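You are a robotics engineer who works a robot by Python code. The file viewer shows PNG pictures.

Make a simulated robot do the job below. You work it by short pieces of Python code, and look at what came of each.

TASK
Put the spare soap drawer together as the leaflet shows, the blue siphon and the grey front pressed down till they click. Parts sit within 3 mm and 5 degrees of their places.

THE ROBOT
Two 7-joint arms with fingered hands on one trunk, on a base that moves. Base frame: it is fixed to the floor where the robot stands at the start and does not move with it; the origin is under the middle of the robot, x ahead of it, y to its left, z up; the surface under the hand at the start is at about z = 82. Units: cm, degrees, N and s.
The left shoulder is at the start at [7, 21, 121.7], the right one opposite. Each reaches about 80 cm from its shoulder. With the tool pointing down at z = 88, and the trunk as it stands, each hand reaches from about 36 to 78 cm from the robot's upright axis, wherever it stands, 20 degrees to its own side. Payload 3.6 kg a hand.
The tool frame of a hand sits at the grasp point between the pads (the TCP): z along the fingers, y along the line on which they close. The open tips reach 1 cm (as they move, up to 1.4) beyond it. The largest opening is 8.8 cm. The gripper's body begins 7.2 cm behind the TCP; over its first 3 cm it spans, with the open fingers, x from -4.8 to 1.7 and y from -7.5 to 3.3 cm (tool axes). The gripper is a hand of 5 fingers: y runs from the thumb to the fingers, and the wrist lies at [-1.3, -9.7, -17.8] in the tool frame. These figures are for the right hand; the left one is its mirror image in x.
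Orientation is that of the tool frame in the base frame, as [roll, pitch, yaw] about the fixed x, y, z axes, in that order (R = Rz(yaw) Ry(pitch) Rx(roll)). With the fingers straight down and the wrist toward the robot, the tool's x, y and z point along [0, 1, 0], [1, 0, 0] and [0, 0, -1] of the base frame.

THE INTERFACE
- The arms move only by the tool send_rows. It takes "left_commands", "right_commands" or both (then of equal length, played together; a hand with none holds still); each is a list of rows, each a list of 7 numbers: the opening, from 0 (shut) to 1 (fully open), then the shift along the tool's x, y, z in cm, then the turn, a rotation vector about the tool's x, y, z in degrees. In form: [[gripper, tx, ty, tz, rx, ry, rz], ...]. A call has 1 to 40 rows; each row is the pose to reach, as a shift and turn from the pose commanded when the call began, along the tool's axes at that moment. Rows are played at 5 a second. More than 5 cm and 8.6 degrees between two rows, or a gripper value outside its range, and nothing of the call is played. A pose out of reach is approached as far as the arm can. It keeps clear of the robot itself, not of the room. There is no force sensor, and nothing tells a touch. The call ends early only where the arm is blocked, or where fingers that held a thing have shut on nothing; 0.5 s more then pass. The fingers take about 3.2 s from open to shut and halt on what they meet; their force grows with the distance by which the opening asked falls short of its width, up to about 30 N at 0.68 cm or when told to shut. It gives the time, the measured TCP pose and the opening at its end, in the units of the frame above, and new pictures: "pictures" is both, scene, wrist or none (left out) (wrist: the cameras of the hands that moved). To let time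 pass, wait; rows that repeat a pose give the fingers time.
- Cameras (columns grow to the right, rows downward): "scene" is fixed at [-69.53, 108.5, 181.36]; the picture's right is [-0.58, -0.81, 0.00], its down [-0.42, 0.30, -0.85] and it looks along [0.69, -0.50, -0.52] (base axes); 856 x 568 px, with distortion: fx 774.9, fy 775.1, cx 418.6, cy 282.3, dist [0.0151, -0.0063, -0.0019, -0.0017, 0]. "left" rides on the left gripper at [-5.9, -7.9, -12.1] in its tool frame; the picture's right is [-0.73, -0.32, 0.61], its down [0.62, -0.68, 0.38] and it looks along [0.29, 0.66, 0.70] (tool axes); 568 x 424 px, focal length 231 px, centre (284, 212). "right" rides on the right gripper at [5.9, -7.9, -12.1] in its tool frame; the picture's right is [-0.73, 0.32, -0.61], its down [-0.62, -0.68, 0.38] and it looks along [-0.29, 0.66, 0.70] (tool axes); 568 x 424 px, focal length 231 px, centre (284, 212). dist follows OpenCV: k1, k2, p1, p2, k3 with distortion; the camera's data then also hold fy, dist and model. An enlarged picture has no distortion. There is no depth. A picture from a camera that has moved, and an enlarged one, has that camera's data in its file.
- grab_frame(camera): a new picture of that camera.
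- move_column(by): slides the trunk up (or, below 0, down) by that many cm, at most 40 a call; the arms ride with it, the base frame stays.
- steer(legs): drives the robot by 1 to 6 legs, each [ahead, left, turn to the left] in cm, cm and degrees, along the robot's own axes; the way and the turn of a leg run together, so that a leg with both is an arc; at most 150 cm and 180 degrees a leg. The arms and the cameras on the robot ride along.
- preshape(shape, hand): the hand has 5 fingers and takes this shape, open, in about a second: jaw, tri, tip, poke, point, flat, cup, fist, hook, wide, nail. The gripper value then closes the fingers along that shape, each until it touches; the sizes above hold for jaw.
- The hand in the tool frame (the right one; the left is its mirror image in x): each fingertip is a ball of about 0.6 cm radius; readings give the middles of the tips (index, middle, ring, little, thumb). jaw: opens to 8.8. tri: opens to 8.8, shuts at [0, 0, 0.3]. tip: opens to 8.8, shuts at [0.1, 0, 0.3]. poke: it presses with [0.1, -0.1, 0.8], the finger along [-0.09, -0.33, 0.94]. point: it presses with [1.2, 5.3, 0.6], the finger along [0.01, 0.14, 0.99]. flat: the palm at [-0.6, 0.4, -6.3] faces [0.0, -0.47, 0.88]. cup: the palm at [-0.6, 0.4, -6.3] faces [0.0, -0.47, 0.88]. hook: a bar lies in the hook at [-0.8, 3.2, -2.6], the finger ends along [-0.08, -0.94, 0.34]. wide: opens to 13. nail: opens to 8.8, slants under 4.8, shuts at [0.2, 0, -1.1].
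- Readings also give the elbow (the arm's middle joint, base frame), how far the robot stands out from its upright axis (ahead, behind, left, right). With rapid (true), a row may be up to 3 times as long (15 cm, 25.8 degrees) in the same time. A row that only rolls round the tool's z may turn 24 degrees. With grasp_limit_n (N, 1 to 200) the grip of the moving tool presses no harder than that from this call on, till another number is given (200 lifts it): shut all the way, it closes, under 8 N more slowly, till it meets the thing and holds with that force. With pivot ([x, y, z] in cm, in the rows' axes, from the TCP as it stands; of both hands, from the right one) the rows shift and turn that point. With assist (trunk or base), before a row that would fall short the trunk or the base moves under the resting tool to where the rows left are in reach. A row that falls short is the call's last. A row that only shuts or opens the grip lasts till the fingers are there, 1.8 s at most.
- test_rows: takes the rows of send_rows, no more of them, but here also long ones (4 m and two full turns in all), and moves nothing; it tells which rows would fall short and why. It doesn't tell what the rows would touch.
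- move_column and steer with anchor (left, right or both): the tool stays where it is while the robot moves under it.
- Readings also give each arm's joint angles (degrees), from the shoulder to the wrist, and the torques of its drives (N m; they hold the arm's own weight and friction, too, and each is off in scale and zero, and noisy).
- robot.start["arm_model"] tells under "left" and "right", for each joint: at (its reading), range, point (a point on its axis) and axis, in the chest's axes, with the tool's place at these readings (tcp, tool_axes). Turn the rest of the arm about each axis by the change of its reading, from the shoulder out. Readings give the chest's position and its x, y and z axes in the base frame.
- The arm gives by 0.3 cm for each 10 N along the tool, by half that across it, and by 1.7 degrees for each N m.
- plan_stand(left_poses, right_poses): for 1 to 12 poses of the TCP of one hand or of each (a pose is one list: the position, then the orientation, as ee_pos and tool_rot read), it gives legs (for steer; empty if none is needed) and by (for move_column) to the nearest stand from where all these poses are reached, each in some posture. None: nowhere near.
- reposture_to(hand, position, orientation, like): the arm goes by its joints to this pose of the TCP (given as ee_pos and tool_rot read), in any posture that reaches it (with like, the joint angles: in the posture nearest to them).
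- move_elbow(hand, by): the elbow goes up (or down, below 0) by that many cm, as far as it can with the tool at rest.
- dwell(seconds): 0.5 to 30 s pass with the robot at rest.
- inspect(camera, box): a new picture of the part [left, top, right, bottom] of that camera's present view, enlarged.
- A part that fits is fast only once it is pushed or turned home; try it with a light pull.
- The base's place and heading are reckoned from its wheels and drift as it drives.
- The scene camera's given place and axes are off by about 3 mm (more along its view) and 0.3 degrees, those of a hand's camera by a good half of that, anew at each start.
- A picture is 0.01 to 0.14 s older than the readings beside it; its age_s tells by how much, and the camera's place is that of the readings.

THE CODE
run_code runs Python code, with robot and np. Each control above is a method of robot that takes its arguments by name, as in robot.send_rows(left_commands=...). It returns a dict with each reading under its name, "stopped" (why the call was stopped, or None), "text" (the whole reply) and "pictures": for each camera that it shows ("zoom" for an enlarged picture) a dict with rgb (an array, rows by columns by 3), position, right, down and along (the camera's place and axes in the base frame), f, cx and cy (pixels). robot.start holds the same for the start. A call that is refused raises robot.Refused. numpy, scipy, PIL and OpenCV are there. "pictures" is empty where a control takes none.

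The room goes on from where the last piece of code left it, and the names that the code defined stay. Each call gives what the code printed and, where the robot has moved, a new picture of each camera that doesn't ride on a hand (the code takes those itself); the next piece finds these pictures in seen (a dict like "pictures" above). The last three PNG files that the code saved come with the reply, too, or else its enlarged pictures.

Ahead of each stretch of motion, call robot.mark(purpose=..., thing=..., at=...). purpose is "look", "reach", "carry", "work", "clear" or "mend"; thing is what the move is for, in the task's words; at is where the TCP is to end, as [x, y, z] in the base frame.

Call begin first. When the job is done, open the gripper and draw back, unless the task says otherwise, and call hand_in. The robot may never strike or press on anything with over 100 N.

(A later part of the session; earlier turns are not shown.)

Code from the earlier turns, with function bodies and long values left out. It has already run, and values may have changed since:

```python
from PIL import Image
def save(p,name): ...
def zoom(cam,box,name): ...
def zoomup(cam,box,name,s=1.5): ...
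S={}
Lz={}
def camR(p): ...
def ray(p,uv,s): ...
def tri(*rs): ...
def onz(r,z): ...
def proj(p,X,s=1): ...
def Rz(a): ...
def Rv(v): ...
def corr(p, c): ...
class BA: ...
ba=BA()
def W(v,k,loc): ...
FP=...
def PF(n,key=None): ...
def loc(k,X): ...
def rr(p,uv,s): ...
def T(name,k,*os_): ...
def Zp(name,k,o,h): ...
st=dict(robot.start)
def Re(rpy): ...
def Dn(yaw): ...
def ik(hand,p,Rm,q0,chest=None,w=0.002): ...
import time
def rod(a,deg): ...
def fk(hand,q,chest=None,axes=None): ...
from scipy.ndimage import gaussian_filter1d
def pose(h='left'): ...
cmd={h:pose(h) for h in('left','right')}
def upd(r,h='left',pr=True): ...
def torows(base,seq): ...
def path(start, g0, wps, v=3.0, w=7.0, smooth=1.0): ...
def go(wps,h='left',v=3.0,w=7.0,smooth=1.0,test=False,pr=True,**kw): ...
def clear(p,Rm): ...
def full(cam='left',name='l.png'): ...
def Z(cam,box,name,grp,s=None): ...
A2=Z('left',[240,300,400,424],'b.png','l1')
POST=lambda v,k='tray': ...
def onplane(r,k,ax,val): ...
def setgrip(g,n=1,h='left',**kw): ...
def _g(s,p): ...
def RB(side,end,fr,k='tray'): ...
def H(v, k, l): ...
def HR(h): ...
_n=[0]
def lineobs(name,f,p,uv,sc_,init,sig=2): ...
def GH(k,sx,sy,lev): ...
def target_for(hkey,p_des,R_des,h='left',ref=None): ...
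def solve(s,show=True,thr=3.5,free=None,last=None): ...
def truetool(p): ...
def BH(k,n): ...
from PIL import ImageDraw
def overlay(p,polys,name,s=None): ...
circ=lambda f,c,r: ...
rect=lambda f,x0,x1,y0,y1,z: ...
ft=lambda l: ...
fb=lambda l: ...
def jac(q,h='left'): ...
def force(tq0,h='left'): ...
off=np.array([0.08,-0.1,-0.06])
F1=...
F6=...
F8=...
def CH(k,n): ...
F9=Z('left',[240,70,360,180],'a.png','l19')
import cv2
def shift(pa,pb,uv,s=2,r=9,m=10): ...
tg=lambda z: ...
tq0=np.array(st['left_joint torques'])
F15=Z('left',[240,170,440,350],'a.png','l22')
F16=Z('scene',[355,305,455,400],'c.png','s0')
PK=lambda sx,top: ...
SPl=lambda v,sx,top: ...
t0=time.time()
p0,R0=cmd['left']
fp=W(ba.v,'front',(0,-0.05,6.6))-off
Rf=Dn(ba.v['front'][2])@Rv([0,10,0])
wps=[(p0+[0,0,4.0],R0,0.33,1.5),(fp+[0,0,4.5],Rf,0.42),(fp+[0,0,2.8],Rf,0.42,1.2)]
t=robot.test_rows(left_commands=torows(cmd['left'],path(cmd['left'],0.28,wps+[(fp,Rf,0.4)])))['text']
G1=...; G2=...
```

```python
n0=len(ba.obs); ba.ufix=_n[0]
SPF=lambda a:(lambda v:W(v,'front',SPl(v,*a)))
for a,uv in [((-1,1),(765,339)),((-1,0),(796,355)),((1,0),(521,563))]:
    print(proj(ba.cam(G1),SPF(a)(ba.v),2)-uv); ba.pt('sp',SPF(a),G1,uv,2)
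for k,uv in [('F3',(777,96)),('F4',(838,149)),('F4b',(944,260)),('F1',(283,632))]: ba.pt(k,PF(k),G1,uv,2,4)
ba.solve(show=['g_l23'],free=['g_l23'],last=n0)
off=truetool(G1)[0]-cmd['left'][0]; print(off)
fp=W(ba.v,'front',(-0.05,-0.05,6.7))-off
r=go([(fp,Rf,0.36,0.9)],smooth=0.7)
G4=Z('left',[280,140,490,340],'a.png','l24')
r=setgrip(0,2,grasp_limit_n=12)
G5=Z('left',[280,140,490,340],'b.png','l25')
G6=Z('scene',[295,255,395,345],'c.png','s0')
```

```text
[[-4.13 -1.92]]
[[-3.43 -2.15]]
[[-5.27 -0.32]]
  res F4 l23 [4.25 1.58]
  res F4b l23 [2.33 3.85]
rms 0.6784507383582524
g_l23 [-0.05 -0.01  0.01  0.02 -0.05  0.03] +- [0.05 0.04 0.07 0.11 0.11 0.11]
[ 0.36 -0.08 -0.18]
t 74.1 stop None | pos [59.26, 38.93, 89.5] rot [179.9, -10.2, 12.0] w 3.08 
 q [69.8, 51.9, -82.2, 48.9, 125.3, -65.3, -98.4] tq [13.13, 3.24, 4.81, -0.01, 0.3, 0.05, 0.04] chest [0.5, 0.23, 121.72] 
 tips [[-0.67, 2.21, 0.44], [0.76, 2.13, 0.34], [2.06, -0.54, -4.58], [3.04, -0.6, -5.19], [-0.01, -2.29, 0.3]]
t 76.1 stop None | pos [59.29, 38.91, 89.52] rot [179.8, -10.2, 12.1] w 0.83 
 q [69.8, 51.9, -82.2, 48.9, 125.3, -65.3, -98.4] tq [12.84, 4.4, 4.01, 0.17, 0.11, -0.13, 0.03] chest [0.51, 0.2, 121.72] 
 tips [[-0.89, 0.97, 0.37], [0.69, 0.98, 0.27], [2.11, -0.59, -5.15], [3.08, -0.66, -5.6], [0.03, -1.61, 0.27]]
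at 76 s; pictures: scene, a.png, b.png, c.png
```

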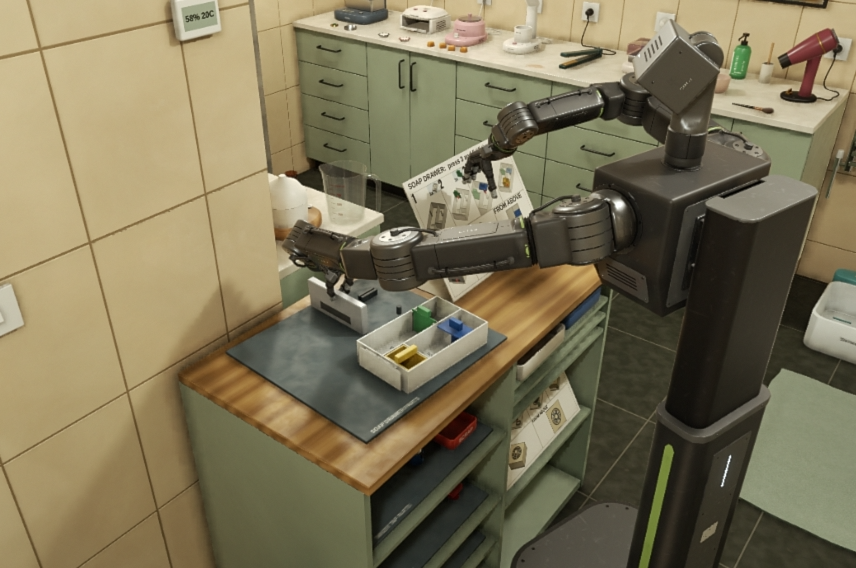

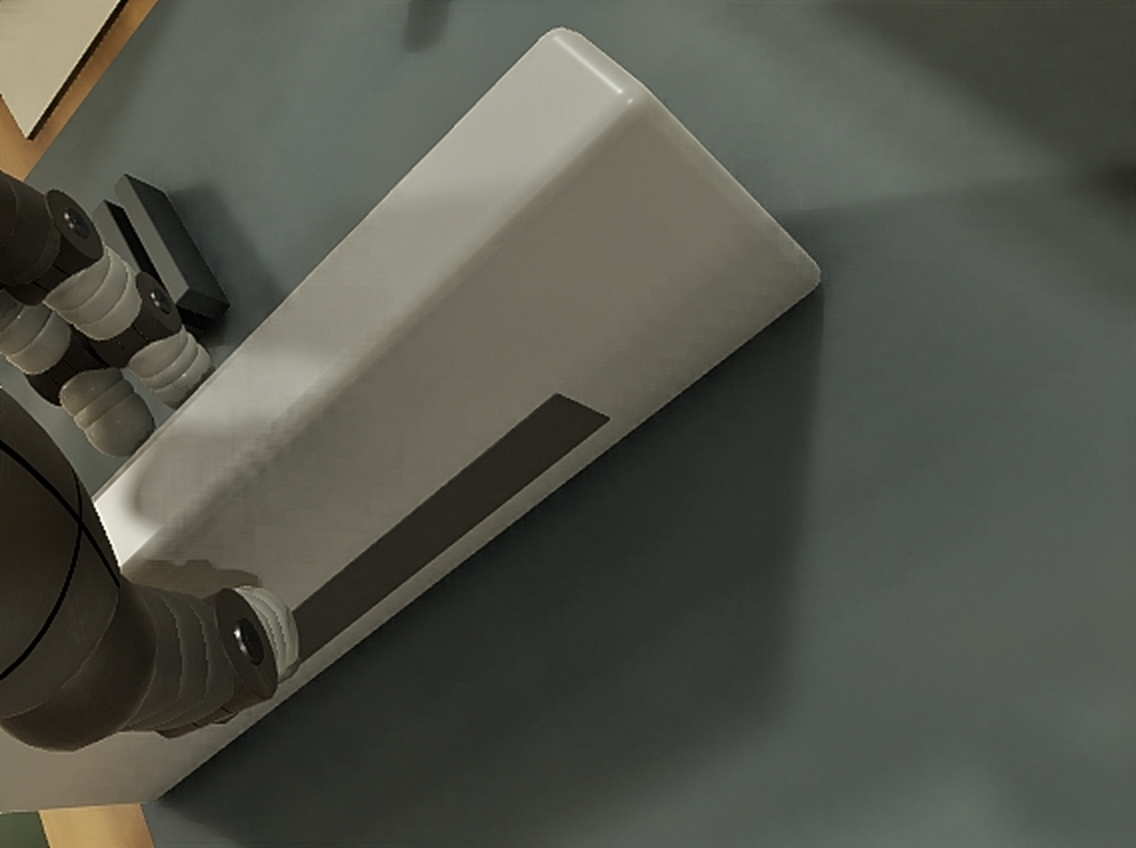

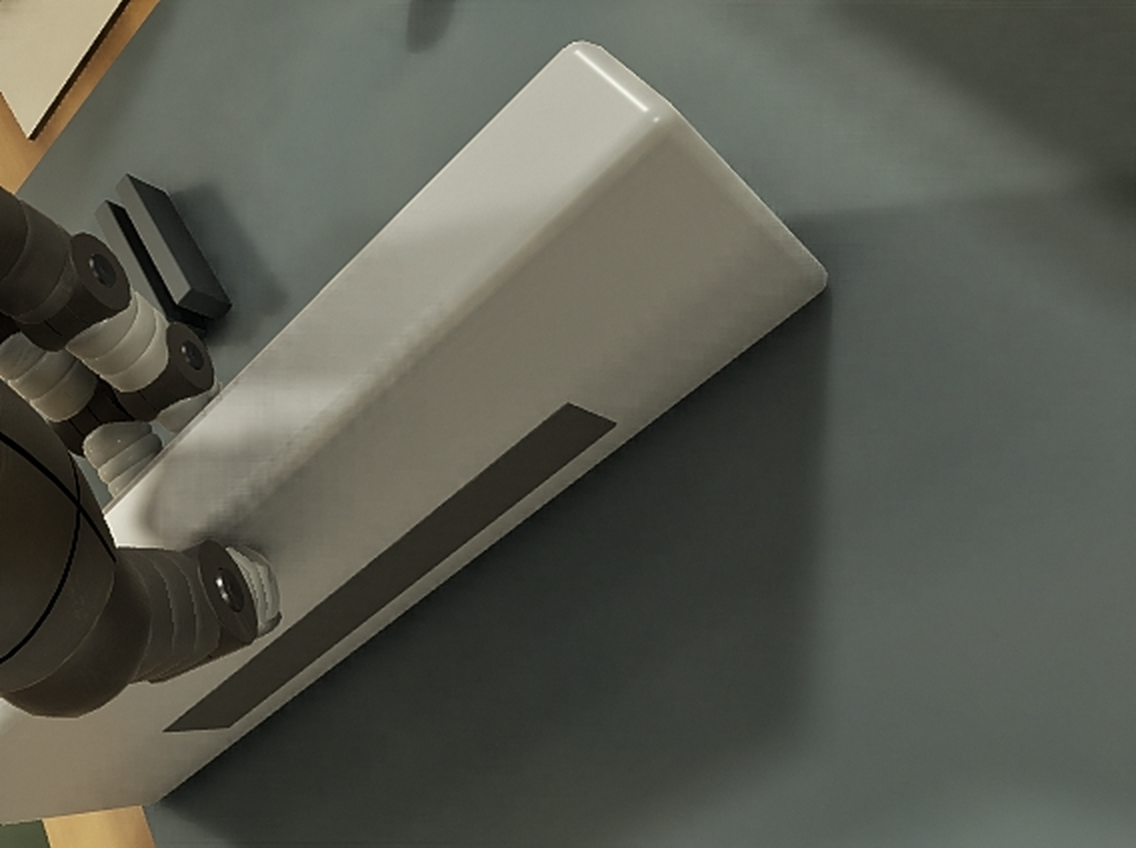

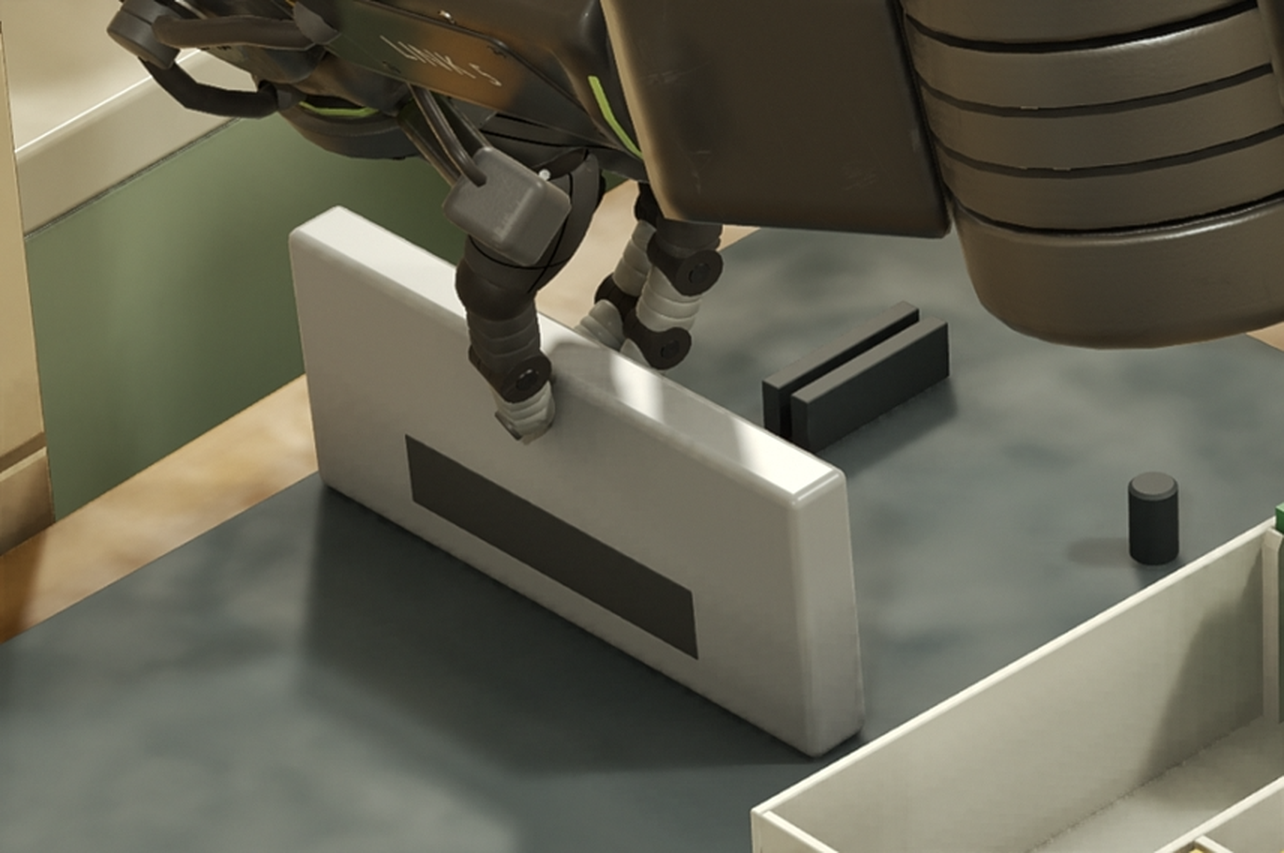

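```python
for a,uv in [((-1,1),(557,393)),((-1,0),(610,418))]: ba.pt('sp',SPF(a),G4,uv,2)
for k,uv in [('F3',(556,20)),('F4b',(826,279)),('F1b',(156,803))]: ba.pt(k,PF(k),G4,uv,2,4)
p0,R0=cmd['left']; ty=ba.v['tray2'][2]; Rp=Dn(ty)@Rv([0,10,0])
fq=W(ba.v,'tray2',(0,1.9,0))-np.array([0.15,-0.08,-0.1])
wps=[(p0+[0,0,1.5],R0,0,1.0),(p0+[-1,1.5,7.5],R0,0,2.0),(fq+[0,0.5,14.6],Rp,0,2.5),(fq+[0,0,13.2],Rp,0,0.8)]
t=robot.test_rows(left_commands=torows(cmd['left'],path(cmd['left'],0,wps)))['text']; print(t)
if 'would fall short' not in t:
    robot.mark(purpose='carry',thing='grey front',at=list(map(float,W(ba.v,'tray2',(0,1.4,6.8)))))
    r=go(wps)
    G7=Z('left',[280,140,490,340],'a.png','l26')
    G8=Z('scene',[335,305,435,400],'b.png','s0')
    pf=full()
```

```text
every row is in reach
left fingertips at the last pose, as now bent (base frame): [[35.0, 43.5, 95.4], [36.5, 43.7, 95.8], [36.6, 45.4, 101.3], [37.4, 45.6, 102.0], [35.4, 46.1, 95.6]]
t 80.4 stop None | pos [35.52, 44.51, 95.82] rot [179.9, -10.2, 10.3] w 0.89 
 q [72.7, 101.7, -90.2, 103.8, 129.1, -60.4, -97.4] tq [3.98, 4.23, 5.99, -0.26, 0.46, -0.01, 0.02] chest [0.21, 0.35, 121.7] 
 tips [[-0.89, 0.97, 0.37], [0.6, 1.02, 0.26], [2.16, -0.24, -5.45], [3.18, -0.55, -5.94], [-0.12, -1.65, 0.25]]
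at 80 s; pictures: scene, a.png, b.png, l.png
```

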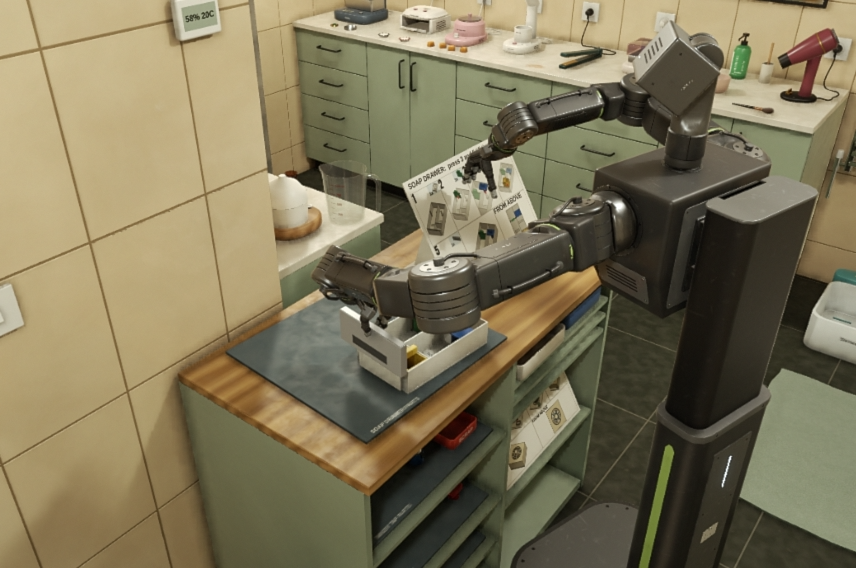

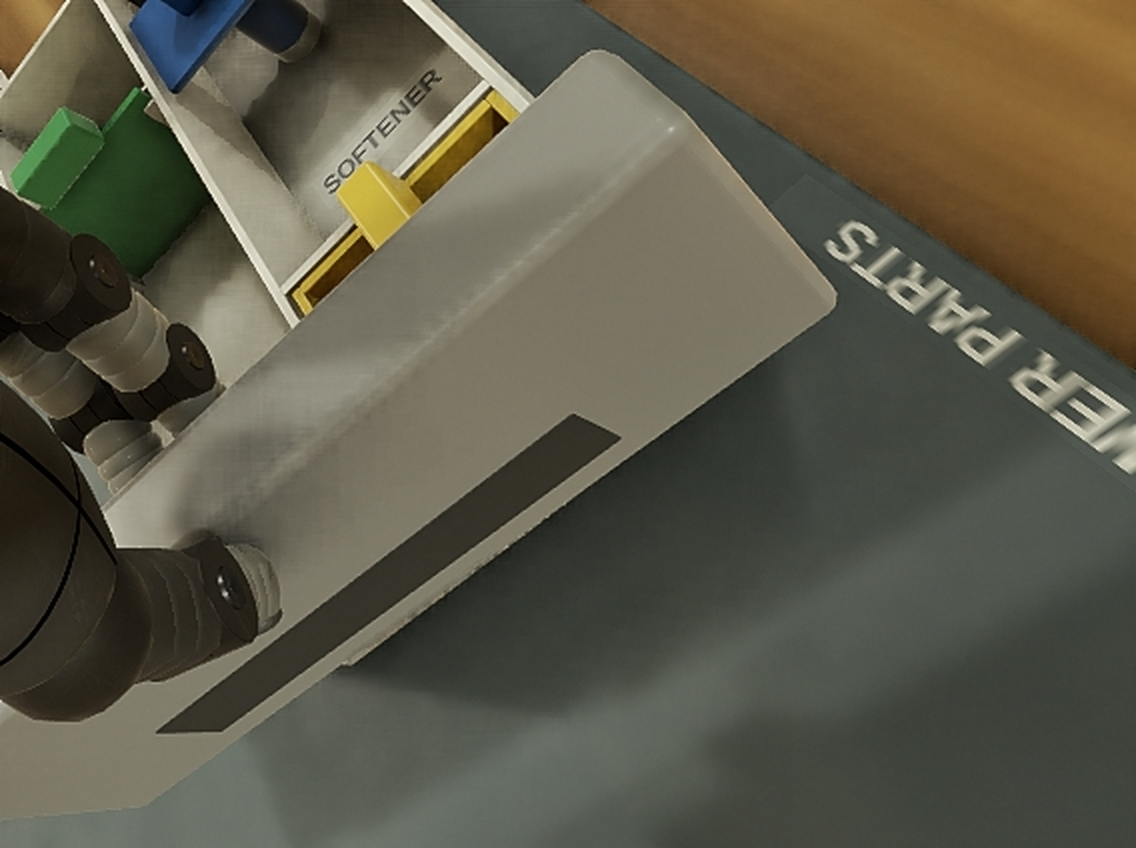

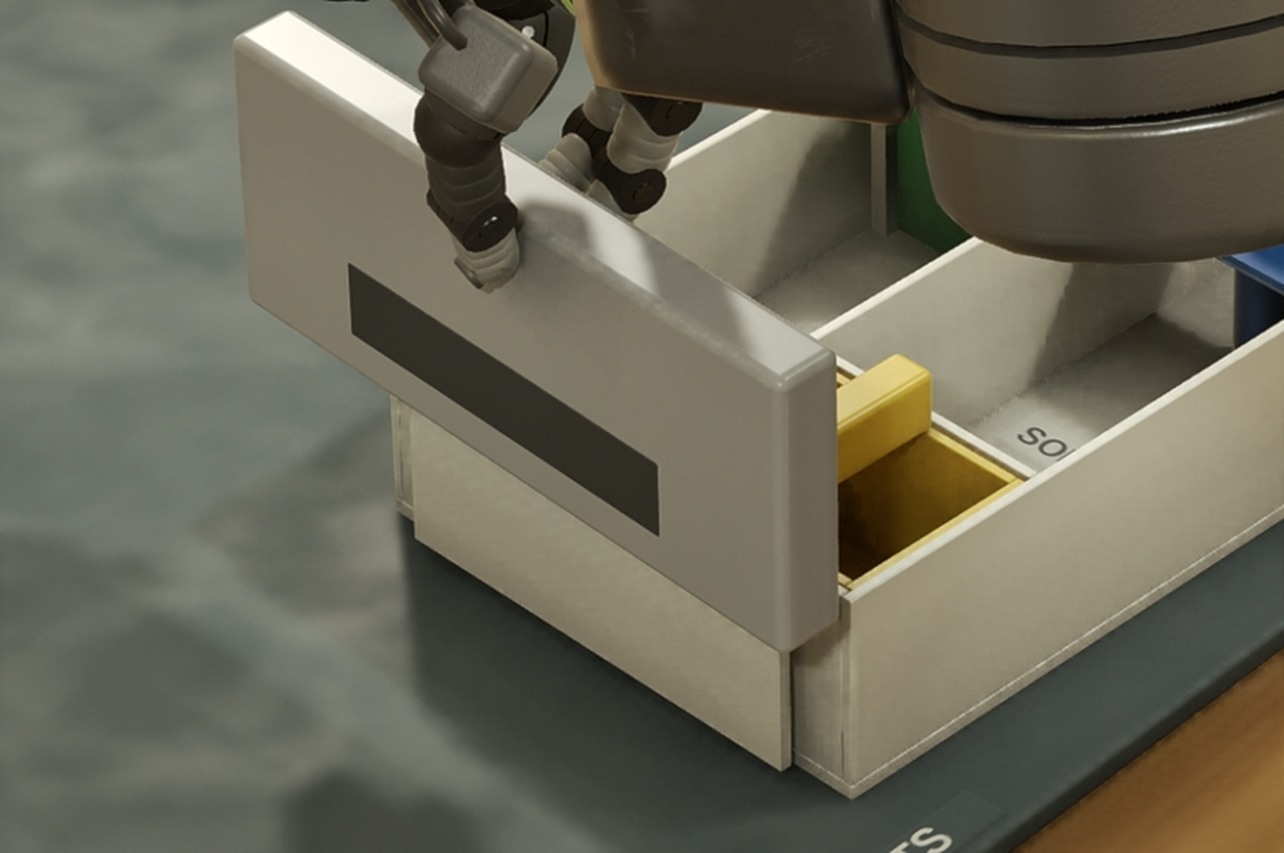

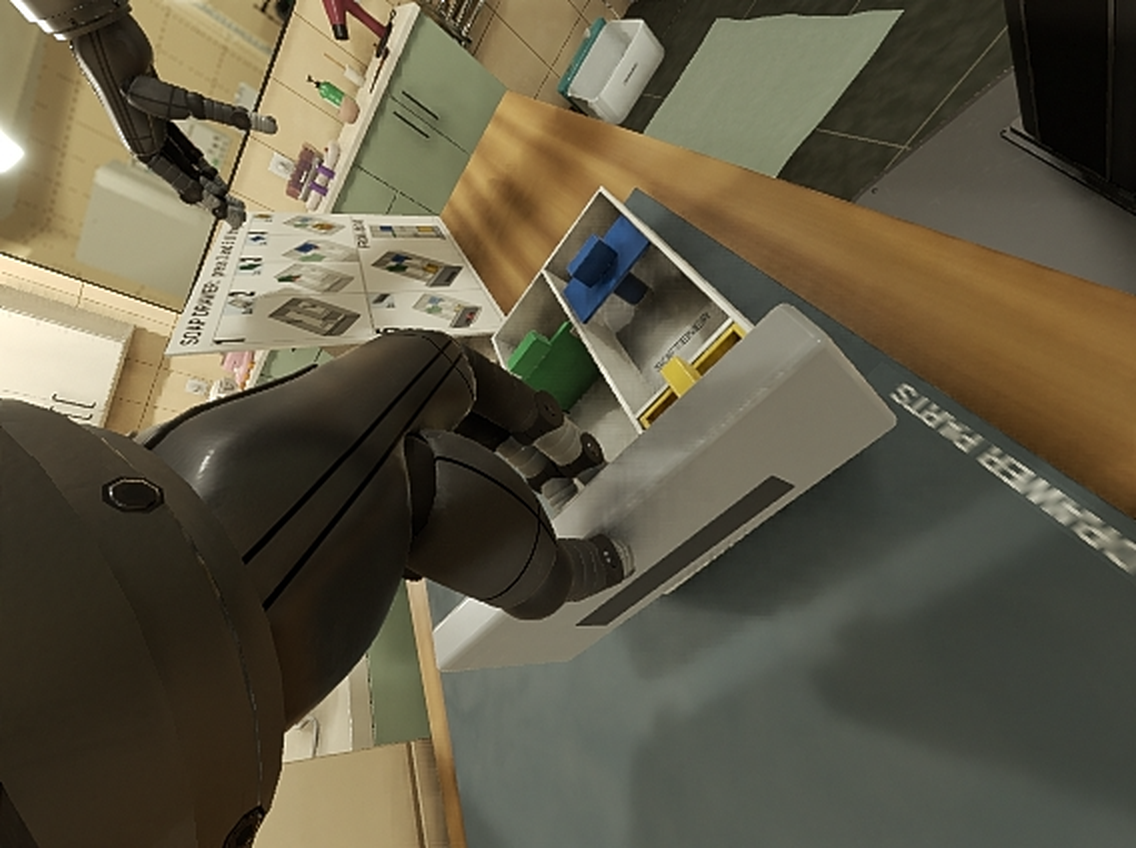

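```python
G9=Z('left',[230,85,400,220],'a.png','l26')
G10=Z('left',[200,130,480,400],'b.png','l26')
from scipy.ndimage import map_coordinates
import itertools
ba.cust=[]
def res(s,v):
    r=[];cc={}
    def C(p):
        if id(p) not in cc:
            q=s.cam(p,v); cc[id(p)]=(q['position'],np.array([q['right'],q['down'],q['along']]).T,q)
        return cc[id(p)]
    for name,fn,p,uv,sc,sig in s.obs:
        o,Rm,q=C(p); c=(fn(v)-o)@Rm
        r.append((np.array([c[0]/c[2]*p['f']+p['cx'],c[1]/c[2]*p['f']+p['cy']])*sc-uv)/sig)
    for p,fn in s.cust: r.append(fn(v,*C(p)[:2]))
    for k,(m,sg) in s.prior.items(): r.append((v[k]-m)/sg)
    return np.concatenate(r)
BA.res=res
ba.add('rad',0.25,.1)
SG=list(itertools.product((-1,1),(-1,1),(0,1)))
ED=[(a,b) for a in SG for b in SG if a<b and sum(x!=y for x,y in zip(a,b))==1]
def sph(v,key,a):
    d=v['fd'];r=v['rad'][0]; l=(a[0]*(d[0]/2-r),a[1]*(d[1]/2-r),d[2]-r if a[2] else r)
    return W(v,key,l) if key=='front' else H(v,key,l)
def tplane(o,c1,c2,r,sgn):
    u=(c2-c1)/np.linalg.norm(c2-c1); w=c1-o; w=w-u*(w@u); D=np.linalg.norm(w); w/=D; m=np.cross(u,w)*sgn
    return -w*r/D+m*np.sqrt(1-(r/D)**2)
def add_sil(p,key,win=4,draw=None):
    v=ba.v;q=ba.cam(p);o=q['position'];r=v['rad'][0]; im=p['rgb'].astype(float); out=[]
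    for a,b in ED:
        for sgn in (1,-1):
            c1,c2=sph(v,key,a),sph(v,key,b); n=tplane(o,c1,c2,r,sgn)
            if max(n@(sph(v,key,e)-o) for e in SG)>-r+1e-6: continue
            uv=proj(q,np.array([c1+(c2-c1)*t+n*r for t in np.linspace(.05,.95,40)])); tdir=uv[-1]-uv[0]
            if np.linalg.norm(tdir)<12: continue
            tdir/=np.linalg.norm(tdir); nn=np.array([-tdir[1],tdir[0]]); ks=np.arange(-win,win+.01,.25); pts=[]
            for i,x in enumerate(uv):
                if not(win+2<x[0]<im.shape[1]-win-2 and win+2<x[1]<im.shape[0]-win-2): continue
                P=x[None,None]+ks[:,None,None]*nn+np.array([-1.5,-.5,.5,1.5])[None,:,None]*tdir-0.5
                pr_=np.stack([map_coordinates(im[:,:,c],[P[...,1],P[...,0]],order=1).mean(1) for c in range(3)],1)
                g=np.linalg.norm(gaussian_filter1d(pr_,2.5,axis=0,order=1),axis=1); j=g.argmax()
                if 1<j<len(ks)-2 and g[j]>3: pts.append((i,ks[j]))
            if len(pts)<12: continue
            pts=np.array(pts); best=None
            for i1 in range(0,len(pts),2):
                for i2 in range(i1+5,len(pts),2):
                    sl=(pts[i2,1]-pts[i1,1])/(pts[i2,0]-pts[i1,0]); inl=np.abs(pts[i1,1]+sl*(pts[:,0]-pts[i1,0])-pts[:,1])<.45
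                    if best is None or inl.sum()>best.sum(): best=inl
            if best.sum()<12: continue
            X=np.array([uv[int(i)]+k*nn for i,k in pts[best]]); m=X.mean(0); dv=np.linalg.svd(X-m)[2][0]; tt=(X-m)@dv; E=np.array([m+dv*tt.min(),m+dv*tt.max()])
            dc=np.c_[(E[:,0]-p['cx'])/p['f'],(E[:,1]-p['cy'])/p['f'],[1,1]]
            def fn(v,o,Rm,a=a,b=b,sgn=sgn,dc=dc):
                n=tplane(o,sph(v,key,a),sph(v,key,b),v['rad'][0],sgn)@Rm; return dc@n/np.linalg.norm(n[:2])*p['f']/0.7
            ba.cust.append((p,fn)); out.append(E)
    if draw:
        s=2; I=Image.fromarray(p['rgb']).resize((im.shape[1]*s,im.shape[0]*s),Image.LANCZOS); d=ImageDraw.Draw(I)
        for E in out: d.line([tuple(x) for x in E*s],fill=(255,0,0))
        I.save(draw)
    return len(out)
n0=len(ba.obs); ba.ufix=_n[0]
ba.add('fh',list(W(ba.v,'tray2',(0,2,6.4)))+[9,0,0]); ba.add('tg',[5.97,0.7,0.3],np.array([.1,.1,.1]))
SPH=lambda k,a:(lambda v:H(v,k,SPl(v,*a)))
for a,p,uv,s_ in [((-1,1),G7,(573,413),2),((-1,0),G7,(622,438),2),((1,0),G7,(221,731),2),((1,1),G7,(155,733),2),((1,1),G8,(348,263),1.5),((1,0),G8,(352,333),1.5),((-1,1),G8,(658,465),1.5),((-1,0),G8,(659,537),1.5)]: ba.pt('sp',SPH('fh',a),p,uv,s_)
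TG=lambda sx,k='tray2':(lambda v:W(v,k,(sx*v['tg'][0],v['tg'][1],v['tg'][2])))
for sx,p,uv,s_ in [(1,G8,(415,538),1.5),(-1,G8,(781,771),1.5),(1,G7,(352,665),2),(-1,F1,(471,256),2)]: ba.pt('tongue',TG(sx),p,uv,s_)
for k,p,uv,s_ in [('T2',G8,(851,602),1.5),('T2b',G8,(852,799),1.5),('Tinr',G7,(281,286),2),('Tin2',G7,(495,88),2)]: ba.pt(k,PF(k,'tray2'),p,uv,s_)
fr=['fh','g_l26','tg','g_l24']; ba.solve(show=fr,free=fr,last=n0-5)
```

```text
res F3 l24 [-1.72  4.09]
  res F4b l24 [2.14 5.2 ]
rms 0.48343130277111174
g_l24 [ 0.06 -0.03  0.08  0.03  0.04 -0.01] +- [0.05 0.04 0.07 0.11 0.11 0.11]
fh [35.75 44.82 89.15  9.45 -0.51 -1.3 ] +- [0.06 0.05 0.06 0.22 0.87 0.31]
tg [6.   0.73 0.38] +- [0.03 0.03 0.04]
g_l26 [-0.05  0.01  0.   -0.03 -0.02 -0.04] +- [0.05 0.04 0.07 0.1  0.11 0.11]
at 80 s; pictures: a.png, b.png
```

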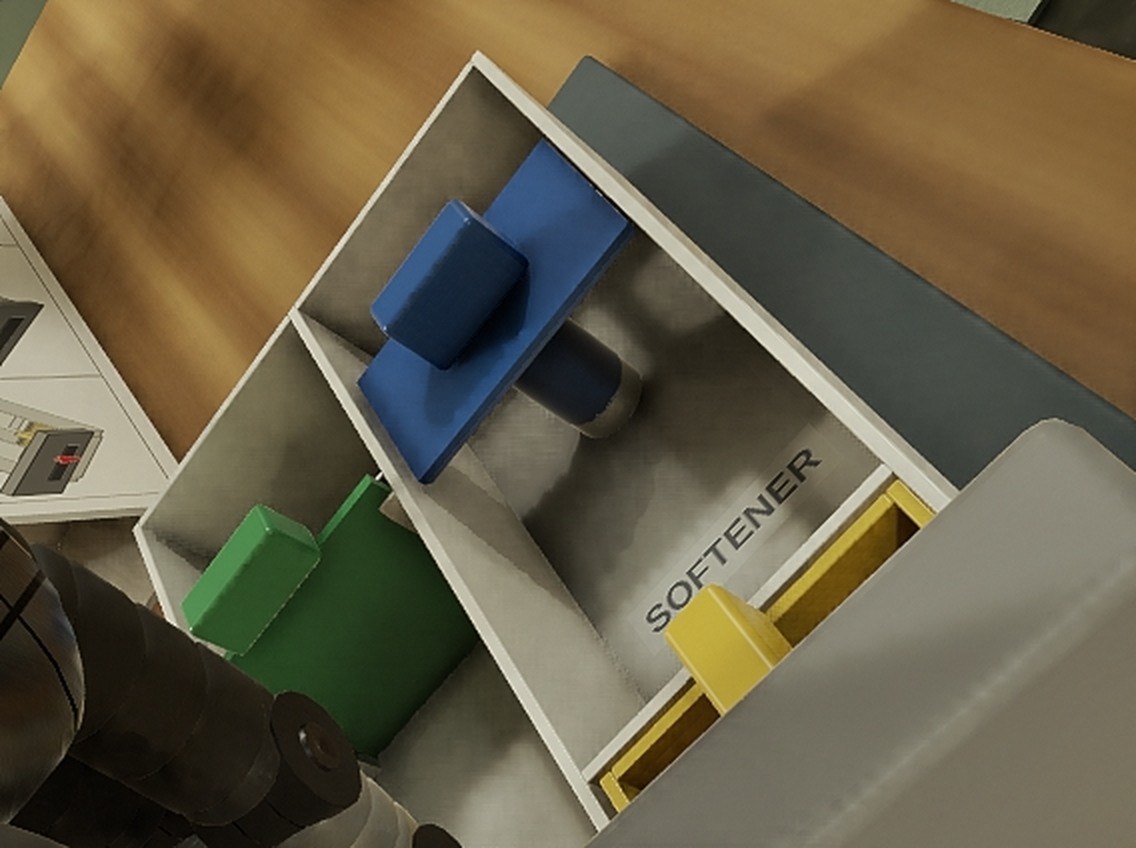

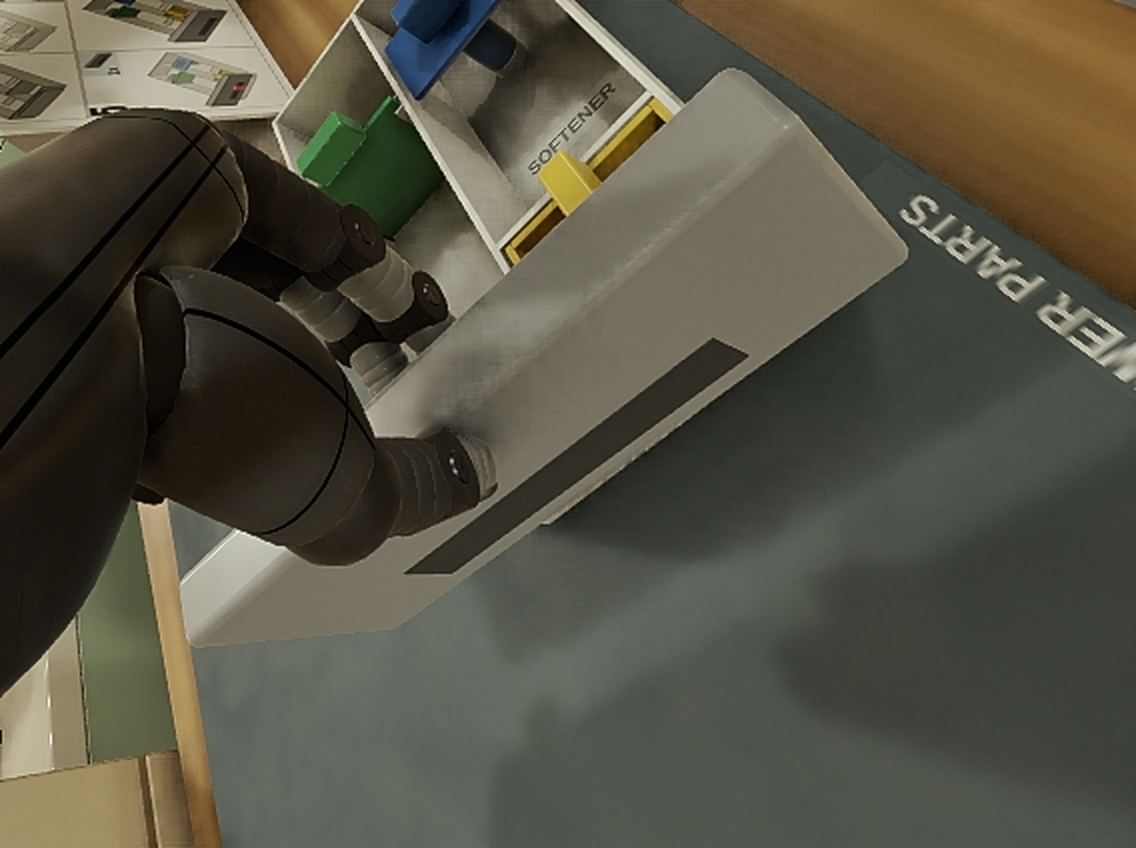

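```python
for k,p,uv,s_ in [('T4',G9,(477,50),2),('Tc',G9,(293,311),2),('T3',G9,(133,528),2),('Tinr',G9,(583,771),2),('Tin2',G9,(893,473),2)]: ba.pt(k,PF(k,'tray2'),p,uv,s_)
ba.obs=[o for o in ba.obs if not (o[0] in FP or o[0]=='ftop')]
for p,key,dr in [(G1,'front',None),(G4,'front',None),(A2,'front',None),(F9,'front','a.png'),(G2,'front',None),(S['front'],'front',None),(Lz['parts'],'front',None),(G7,'fh',None),(G10,'fh','b.png'),(G8,'fh','c.png')]:
    print(add_sil(p,key,5,dr),end=' ')
ba.ufix=0
t0=time.time(); ba.solve(show=['cam_l','z0','tray2','td','front','fd','pk','sp','rad','fh','tg'],thr=4.5); print(time.time()-t0)
print(ba.res(ba.v)[2*len(ba.obs):2*len(ba.obs)+2*len(ba.cust)])
def rep(key,tr='tray2'):
    v=ba.v
    for sx in (-1,1): print(sx,'lip outer',loc(tr,H(v,key,(sx*6.04+v['pk'][3],v['pk'][1],0))),'back face',loc(tr,H(v,key,(sx*6.04,-v['fd'][1]/2,0))),'lip top',loc(tr,H(v,key,(sx*6.04,v['pk'][1],5.3))))
rep('fh')
for n,uv in [('lip in bottom',(668,639)),('lip/side bottom',(694,706)),('side out bottom',(711,752))]: print(n,onplane(rr(A2,uv,2),'front',2,0))
for n,uv in [('lip in top',(504,697)),('lip/side top',(528,779)),('side out top',(544,834))]: print(n,onplane(rr(A2,uv,2),'front',1,ba.v['pk'][1]))
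print(onplane(rr(F9,(657,458),2),'front',0,-ba.v['pk'][0]))
```

```text
6 5 2 6 6 6 6 3 5 6   res gh(-1, -1, 'bot') l4 [ 4.16 -2.61]
  res gh2(-1, -1, 'bot') l5 [ 4.55 -0.89]
rms 0.5067554411421734
cam_l [-0.04 -0.1  -0.01  0.   -0.06 -0.04] +- [0.09 0.06 0.1  0.07 0.07 0.07]
z0 [82.75] +- [0.15]
td [14.98 24.01  5.46  5.9   0.29] +- [0.03 0.05 0.02 0.02 0.01]
front [59.46 38.96 12.03] +- [0.06 0.05 0.09]
fd [17.64  1.81  7.39] +- [0.04 0.02 0.03]
tray2 [35.96 42.69 10.18] +- [0.05 0.05 0.1 ]
pk [ 6.57 -1.58  5.39 -0.03] +- [0.04 0.02 0.03 0.03]
sp [ 5.02  1.21  3.16 -0.01] +- [0.02 0.03 0.03 0.02]
rad [0.28] +- [0.03]
fh [35.78 44.78 89.16  9.4  -1.26 -1.4 ] +- [0.06 0.05 0.15 0.12 0.2  0.12]
tg [6.   0.73 0.37] +- [0.03 0.03 0.04]
17.28819179534912
[ 0.09  0.01 -0.06  0.28 -0.46  0.11 -0.06  0.04  0.29  0.24 -0.52  0.22 -6.06 -6.49  0.22  1.25  2.98  4.57  0.29 -0.02 -0.16  0.4  -0.06 -0.47  0.17 -0.1
  0.06  0.55 -0.32 -0.4   0.16  0.1   0.57 -0.05  0.08  0.33 -0.35 -0.28  0.32  0.45  0.17  0.14 -0.   -0.09  0.14 -0.03  0.28  0.33 -0.39  0.25  0.3   0.08
  0.13  0.3  -0.41 -0.05  0.2  -0.08  0.28  0.33 -0.33  0.23 -0.58 -0.19  0.06  0.32 -0.23 -0.34 -5.19 -4.6   0.11  0.13  0.91  0.62  0.14  0.26  0.44 -1.69
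 -0.17  0.38  0.31  0.44  0.18  0.09  0.26  0.62 -0.11  0.17  0.2   0.5   0.02  0.67 -1.46  0.59 -2.52 -1.68 -0.07 -0.22 -0.21  0.12 -1.14 -0.28]
-1 lip outer [-5.89  0.59  6.3 ] back face [-5.85  1.26  6.29] lip top [-5.99  0.7  11.6 ]
1 lip outer [6.19 0.43 6.6 ] back face [6.22 1.1  6.58] lip top [ 6.09  0.54 11.89]
lip in bottom [-5.23 -1.55  0.  ]
lip/side bottom [-6.06 -1.56  0.  ]
side out bottom [-6.6  -1.55  0.  ]
lip in top [-5.22 -1.58  4.76]
lip/side top [-6.06 -1.58  4.8 ]
side out top [-6.6  -1.58  4.83]
[-6.57 -1.58  4.75]
at 80 s; pictures: a.png, b.png, c.png
```

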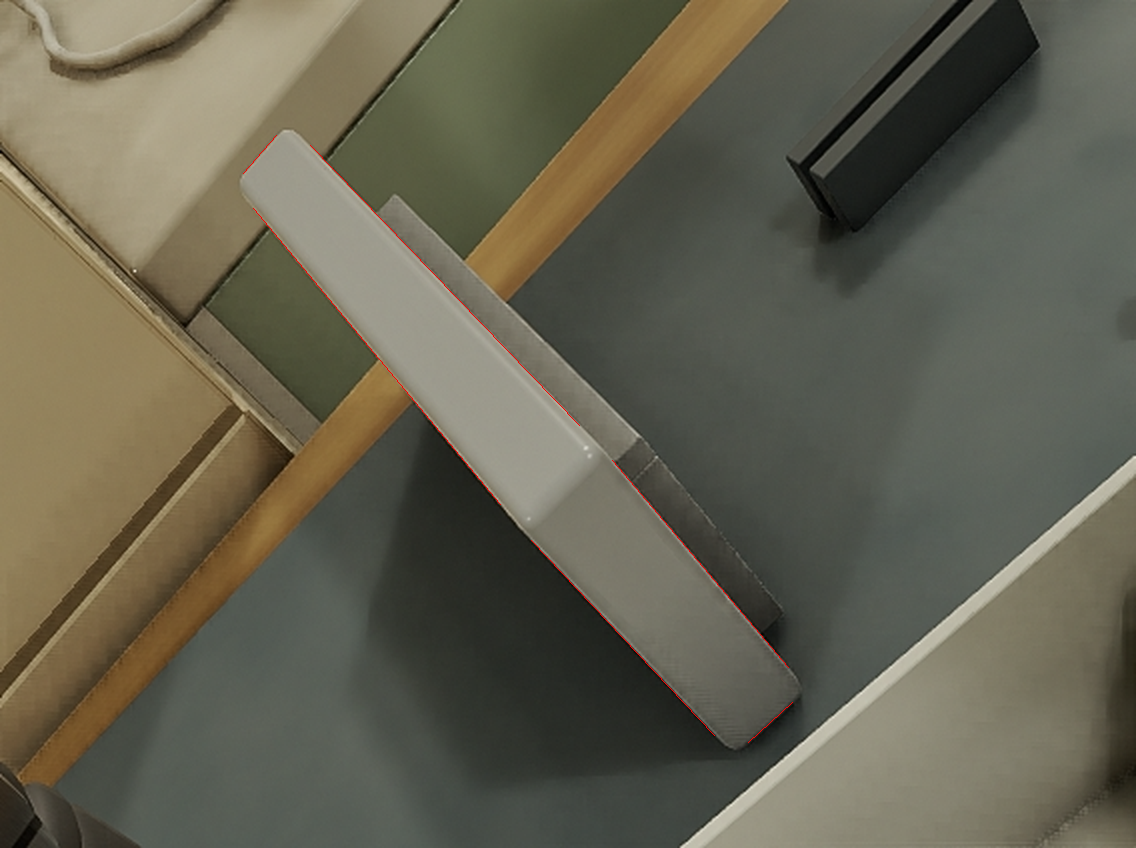

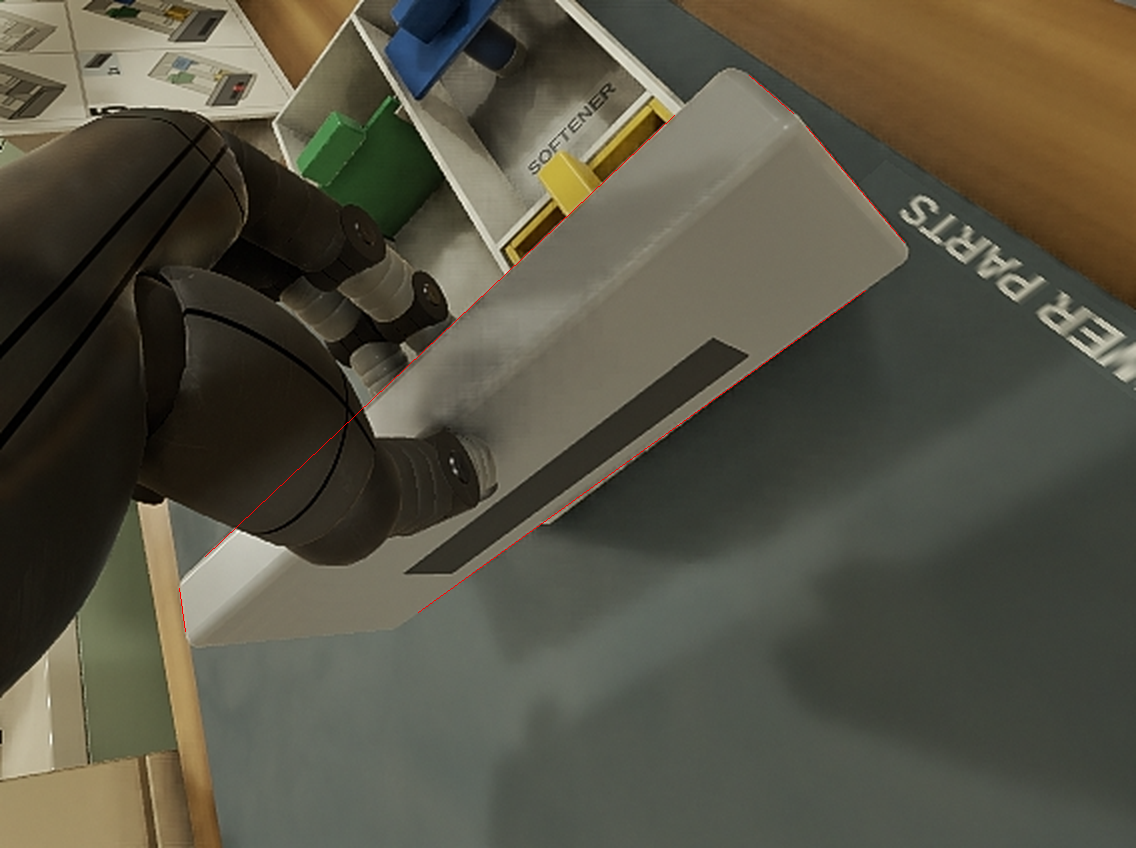

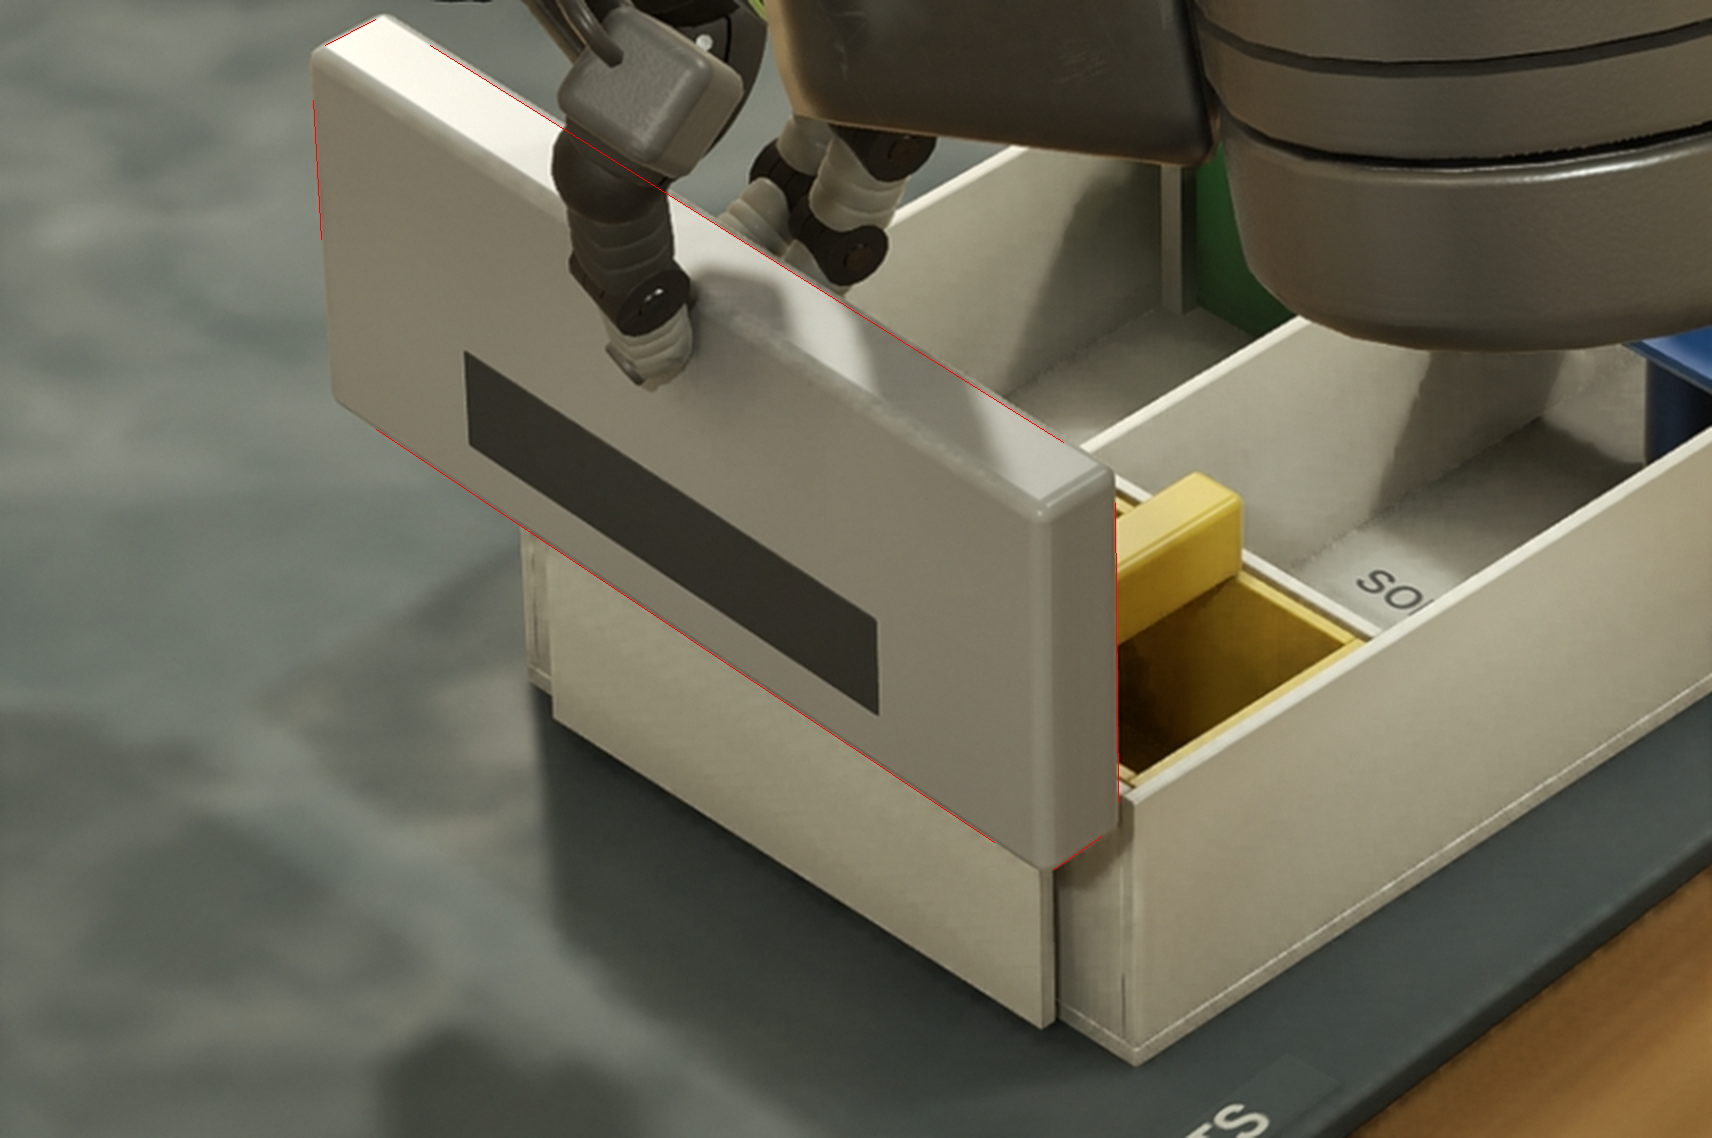

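```python
Rd=Rz(ba.v['tray2'][2]); ref=(truetool(G7)[0],cmd['left'])
tg=lambda z,y=1.68:target_for('fh',W(ba.v,'tray2',(0.01,y,z)),Rd,ref=ref)
r=go([(*tg(5.45,1.8),0,0.35),(*tg(5.22),0,0.2)],w=1,smooth=0.7)
G11=Z('left',[280,140,490,340],'a.png','l27'); G13=Z('left',[200,130,480,400],'a.png','l27')
G12=Z('scene',[335,305,435,400],'b.png','s0')
G14=Z('left',[230,85,400,220],'c.png','l27')
def shiftg(pa,pb,uv,s=2,r=9,m=10,guess=(0,0)):
    x,y=int(uv[0]/s),int(uv[1]/s); gx,gy=int(guess[0]/s),int(guess[1]/s); f=lambda p:np.pad(cv2.cvtColor(p['rgb'],cv2.COLOR_RGB2GRAY).astype(np.float32),100,mode='edge')
    x+=100;y+=100
    a=f(pa)[y-r:y+r+1,x-r:x+r+1]; b=f(pb)[y+gy-r-m:y+gy+r+m+1,x+gx-r-m:x+gx+r+m+1]
    c=cv2.matchTemplate(b,a,cv2.TM_CCOEFF_NORMED); iy,ix=np.unravel_index(c.argmax(),c.shape)
    sub=lambda u,v,w:0.5*(u-w)/(u-2*v+w)
    dx=sub(*c[iy,ix-1:ix+2]) if 0<ix<2*m else 0; dy=sub(*c[iy-1:iy+2,ix]) if 0<iy<2*m else 0
    return np.array([(ix-m+gx+dx)*s,(iy-m+gy+dy)*s]),float(c.max())
for uv in [(573,413),(622,438),(221,731),(155,733)]: print(shiftg(G7,G11,uv))
```

```text
t 82.0 stop None | pos [35.67, 43.9, 94.82] rot [-178.9, -8.7, 10.8] w 0.85 
 q [71.5, 100.4, -90.7, 104.2, 127.2, -58.7, -95.0] tq [4.28, 4.63, 6.22, 0.31, 0.41, -0.04, 0.06] chest [0.23, 0.36, 121.7] 
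 tips [[-0.89, 0.97, 0.37], [0.81, 1.0, 0.32], [2.16, -0.24, -5.45], [3.18, -0.55, -5.94], [0.07, -1.55, 0.3]]
(array([-1.89, -0.  ]), 0.996513307094574)
(array([-2.07, -0.6 ]), 0.9459224939346313)
(array([2.16, 0.32]), 0.969742476940155)
(array([3.77, 0.33]), 0.9470006227493286)
at 82 s; pictures: scene, a.png, b.png, c.png
```

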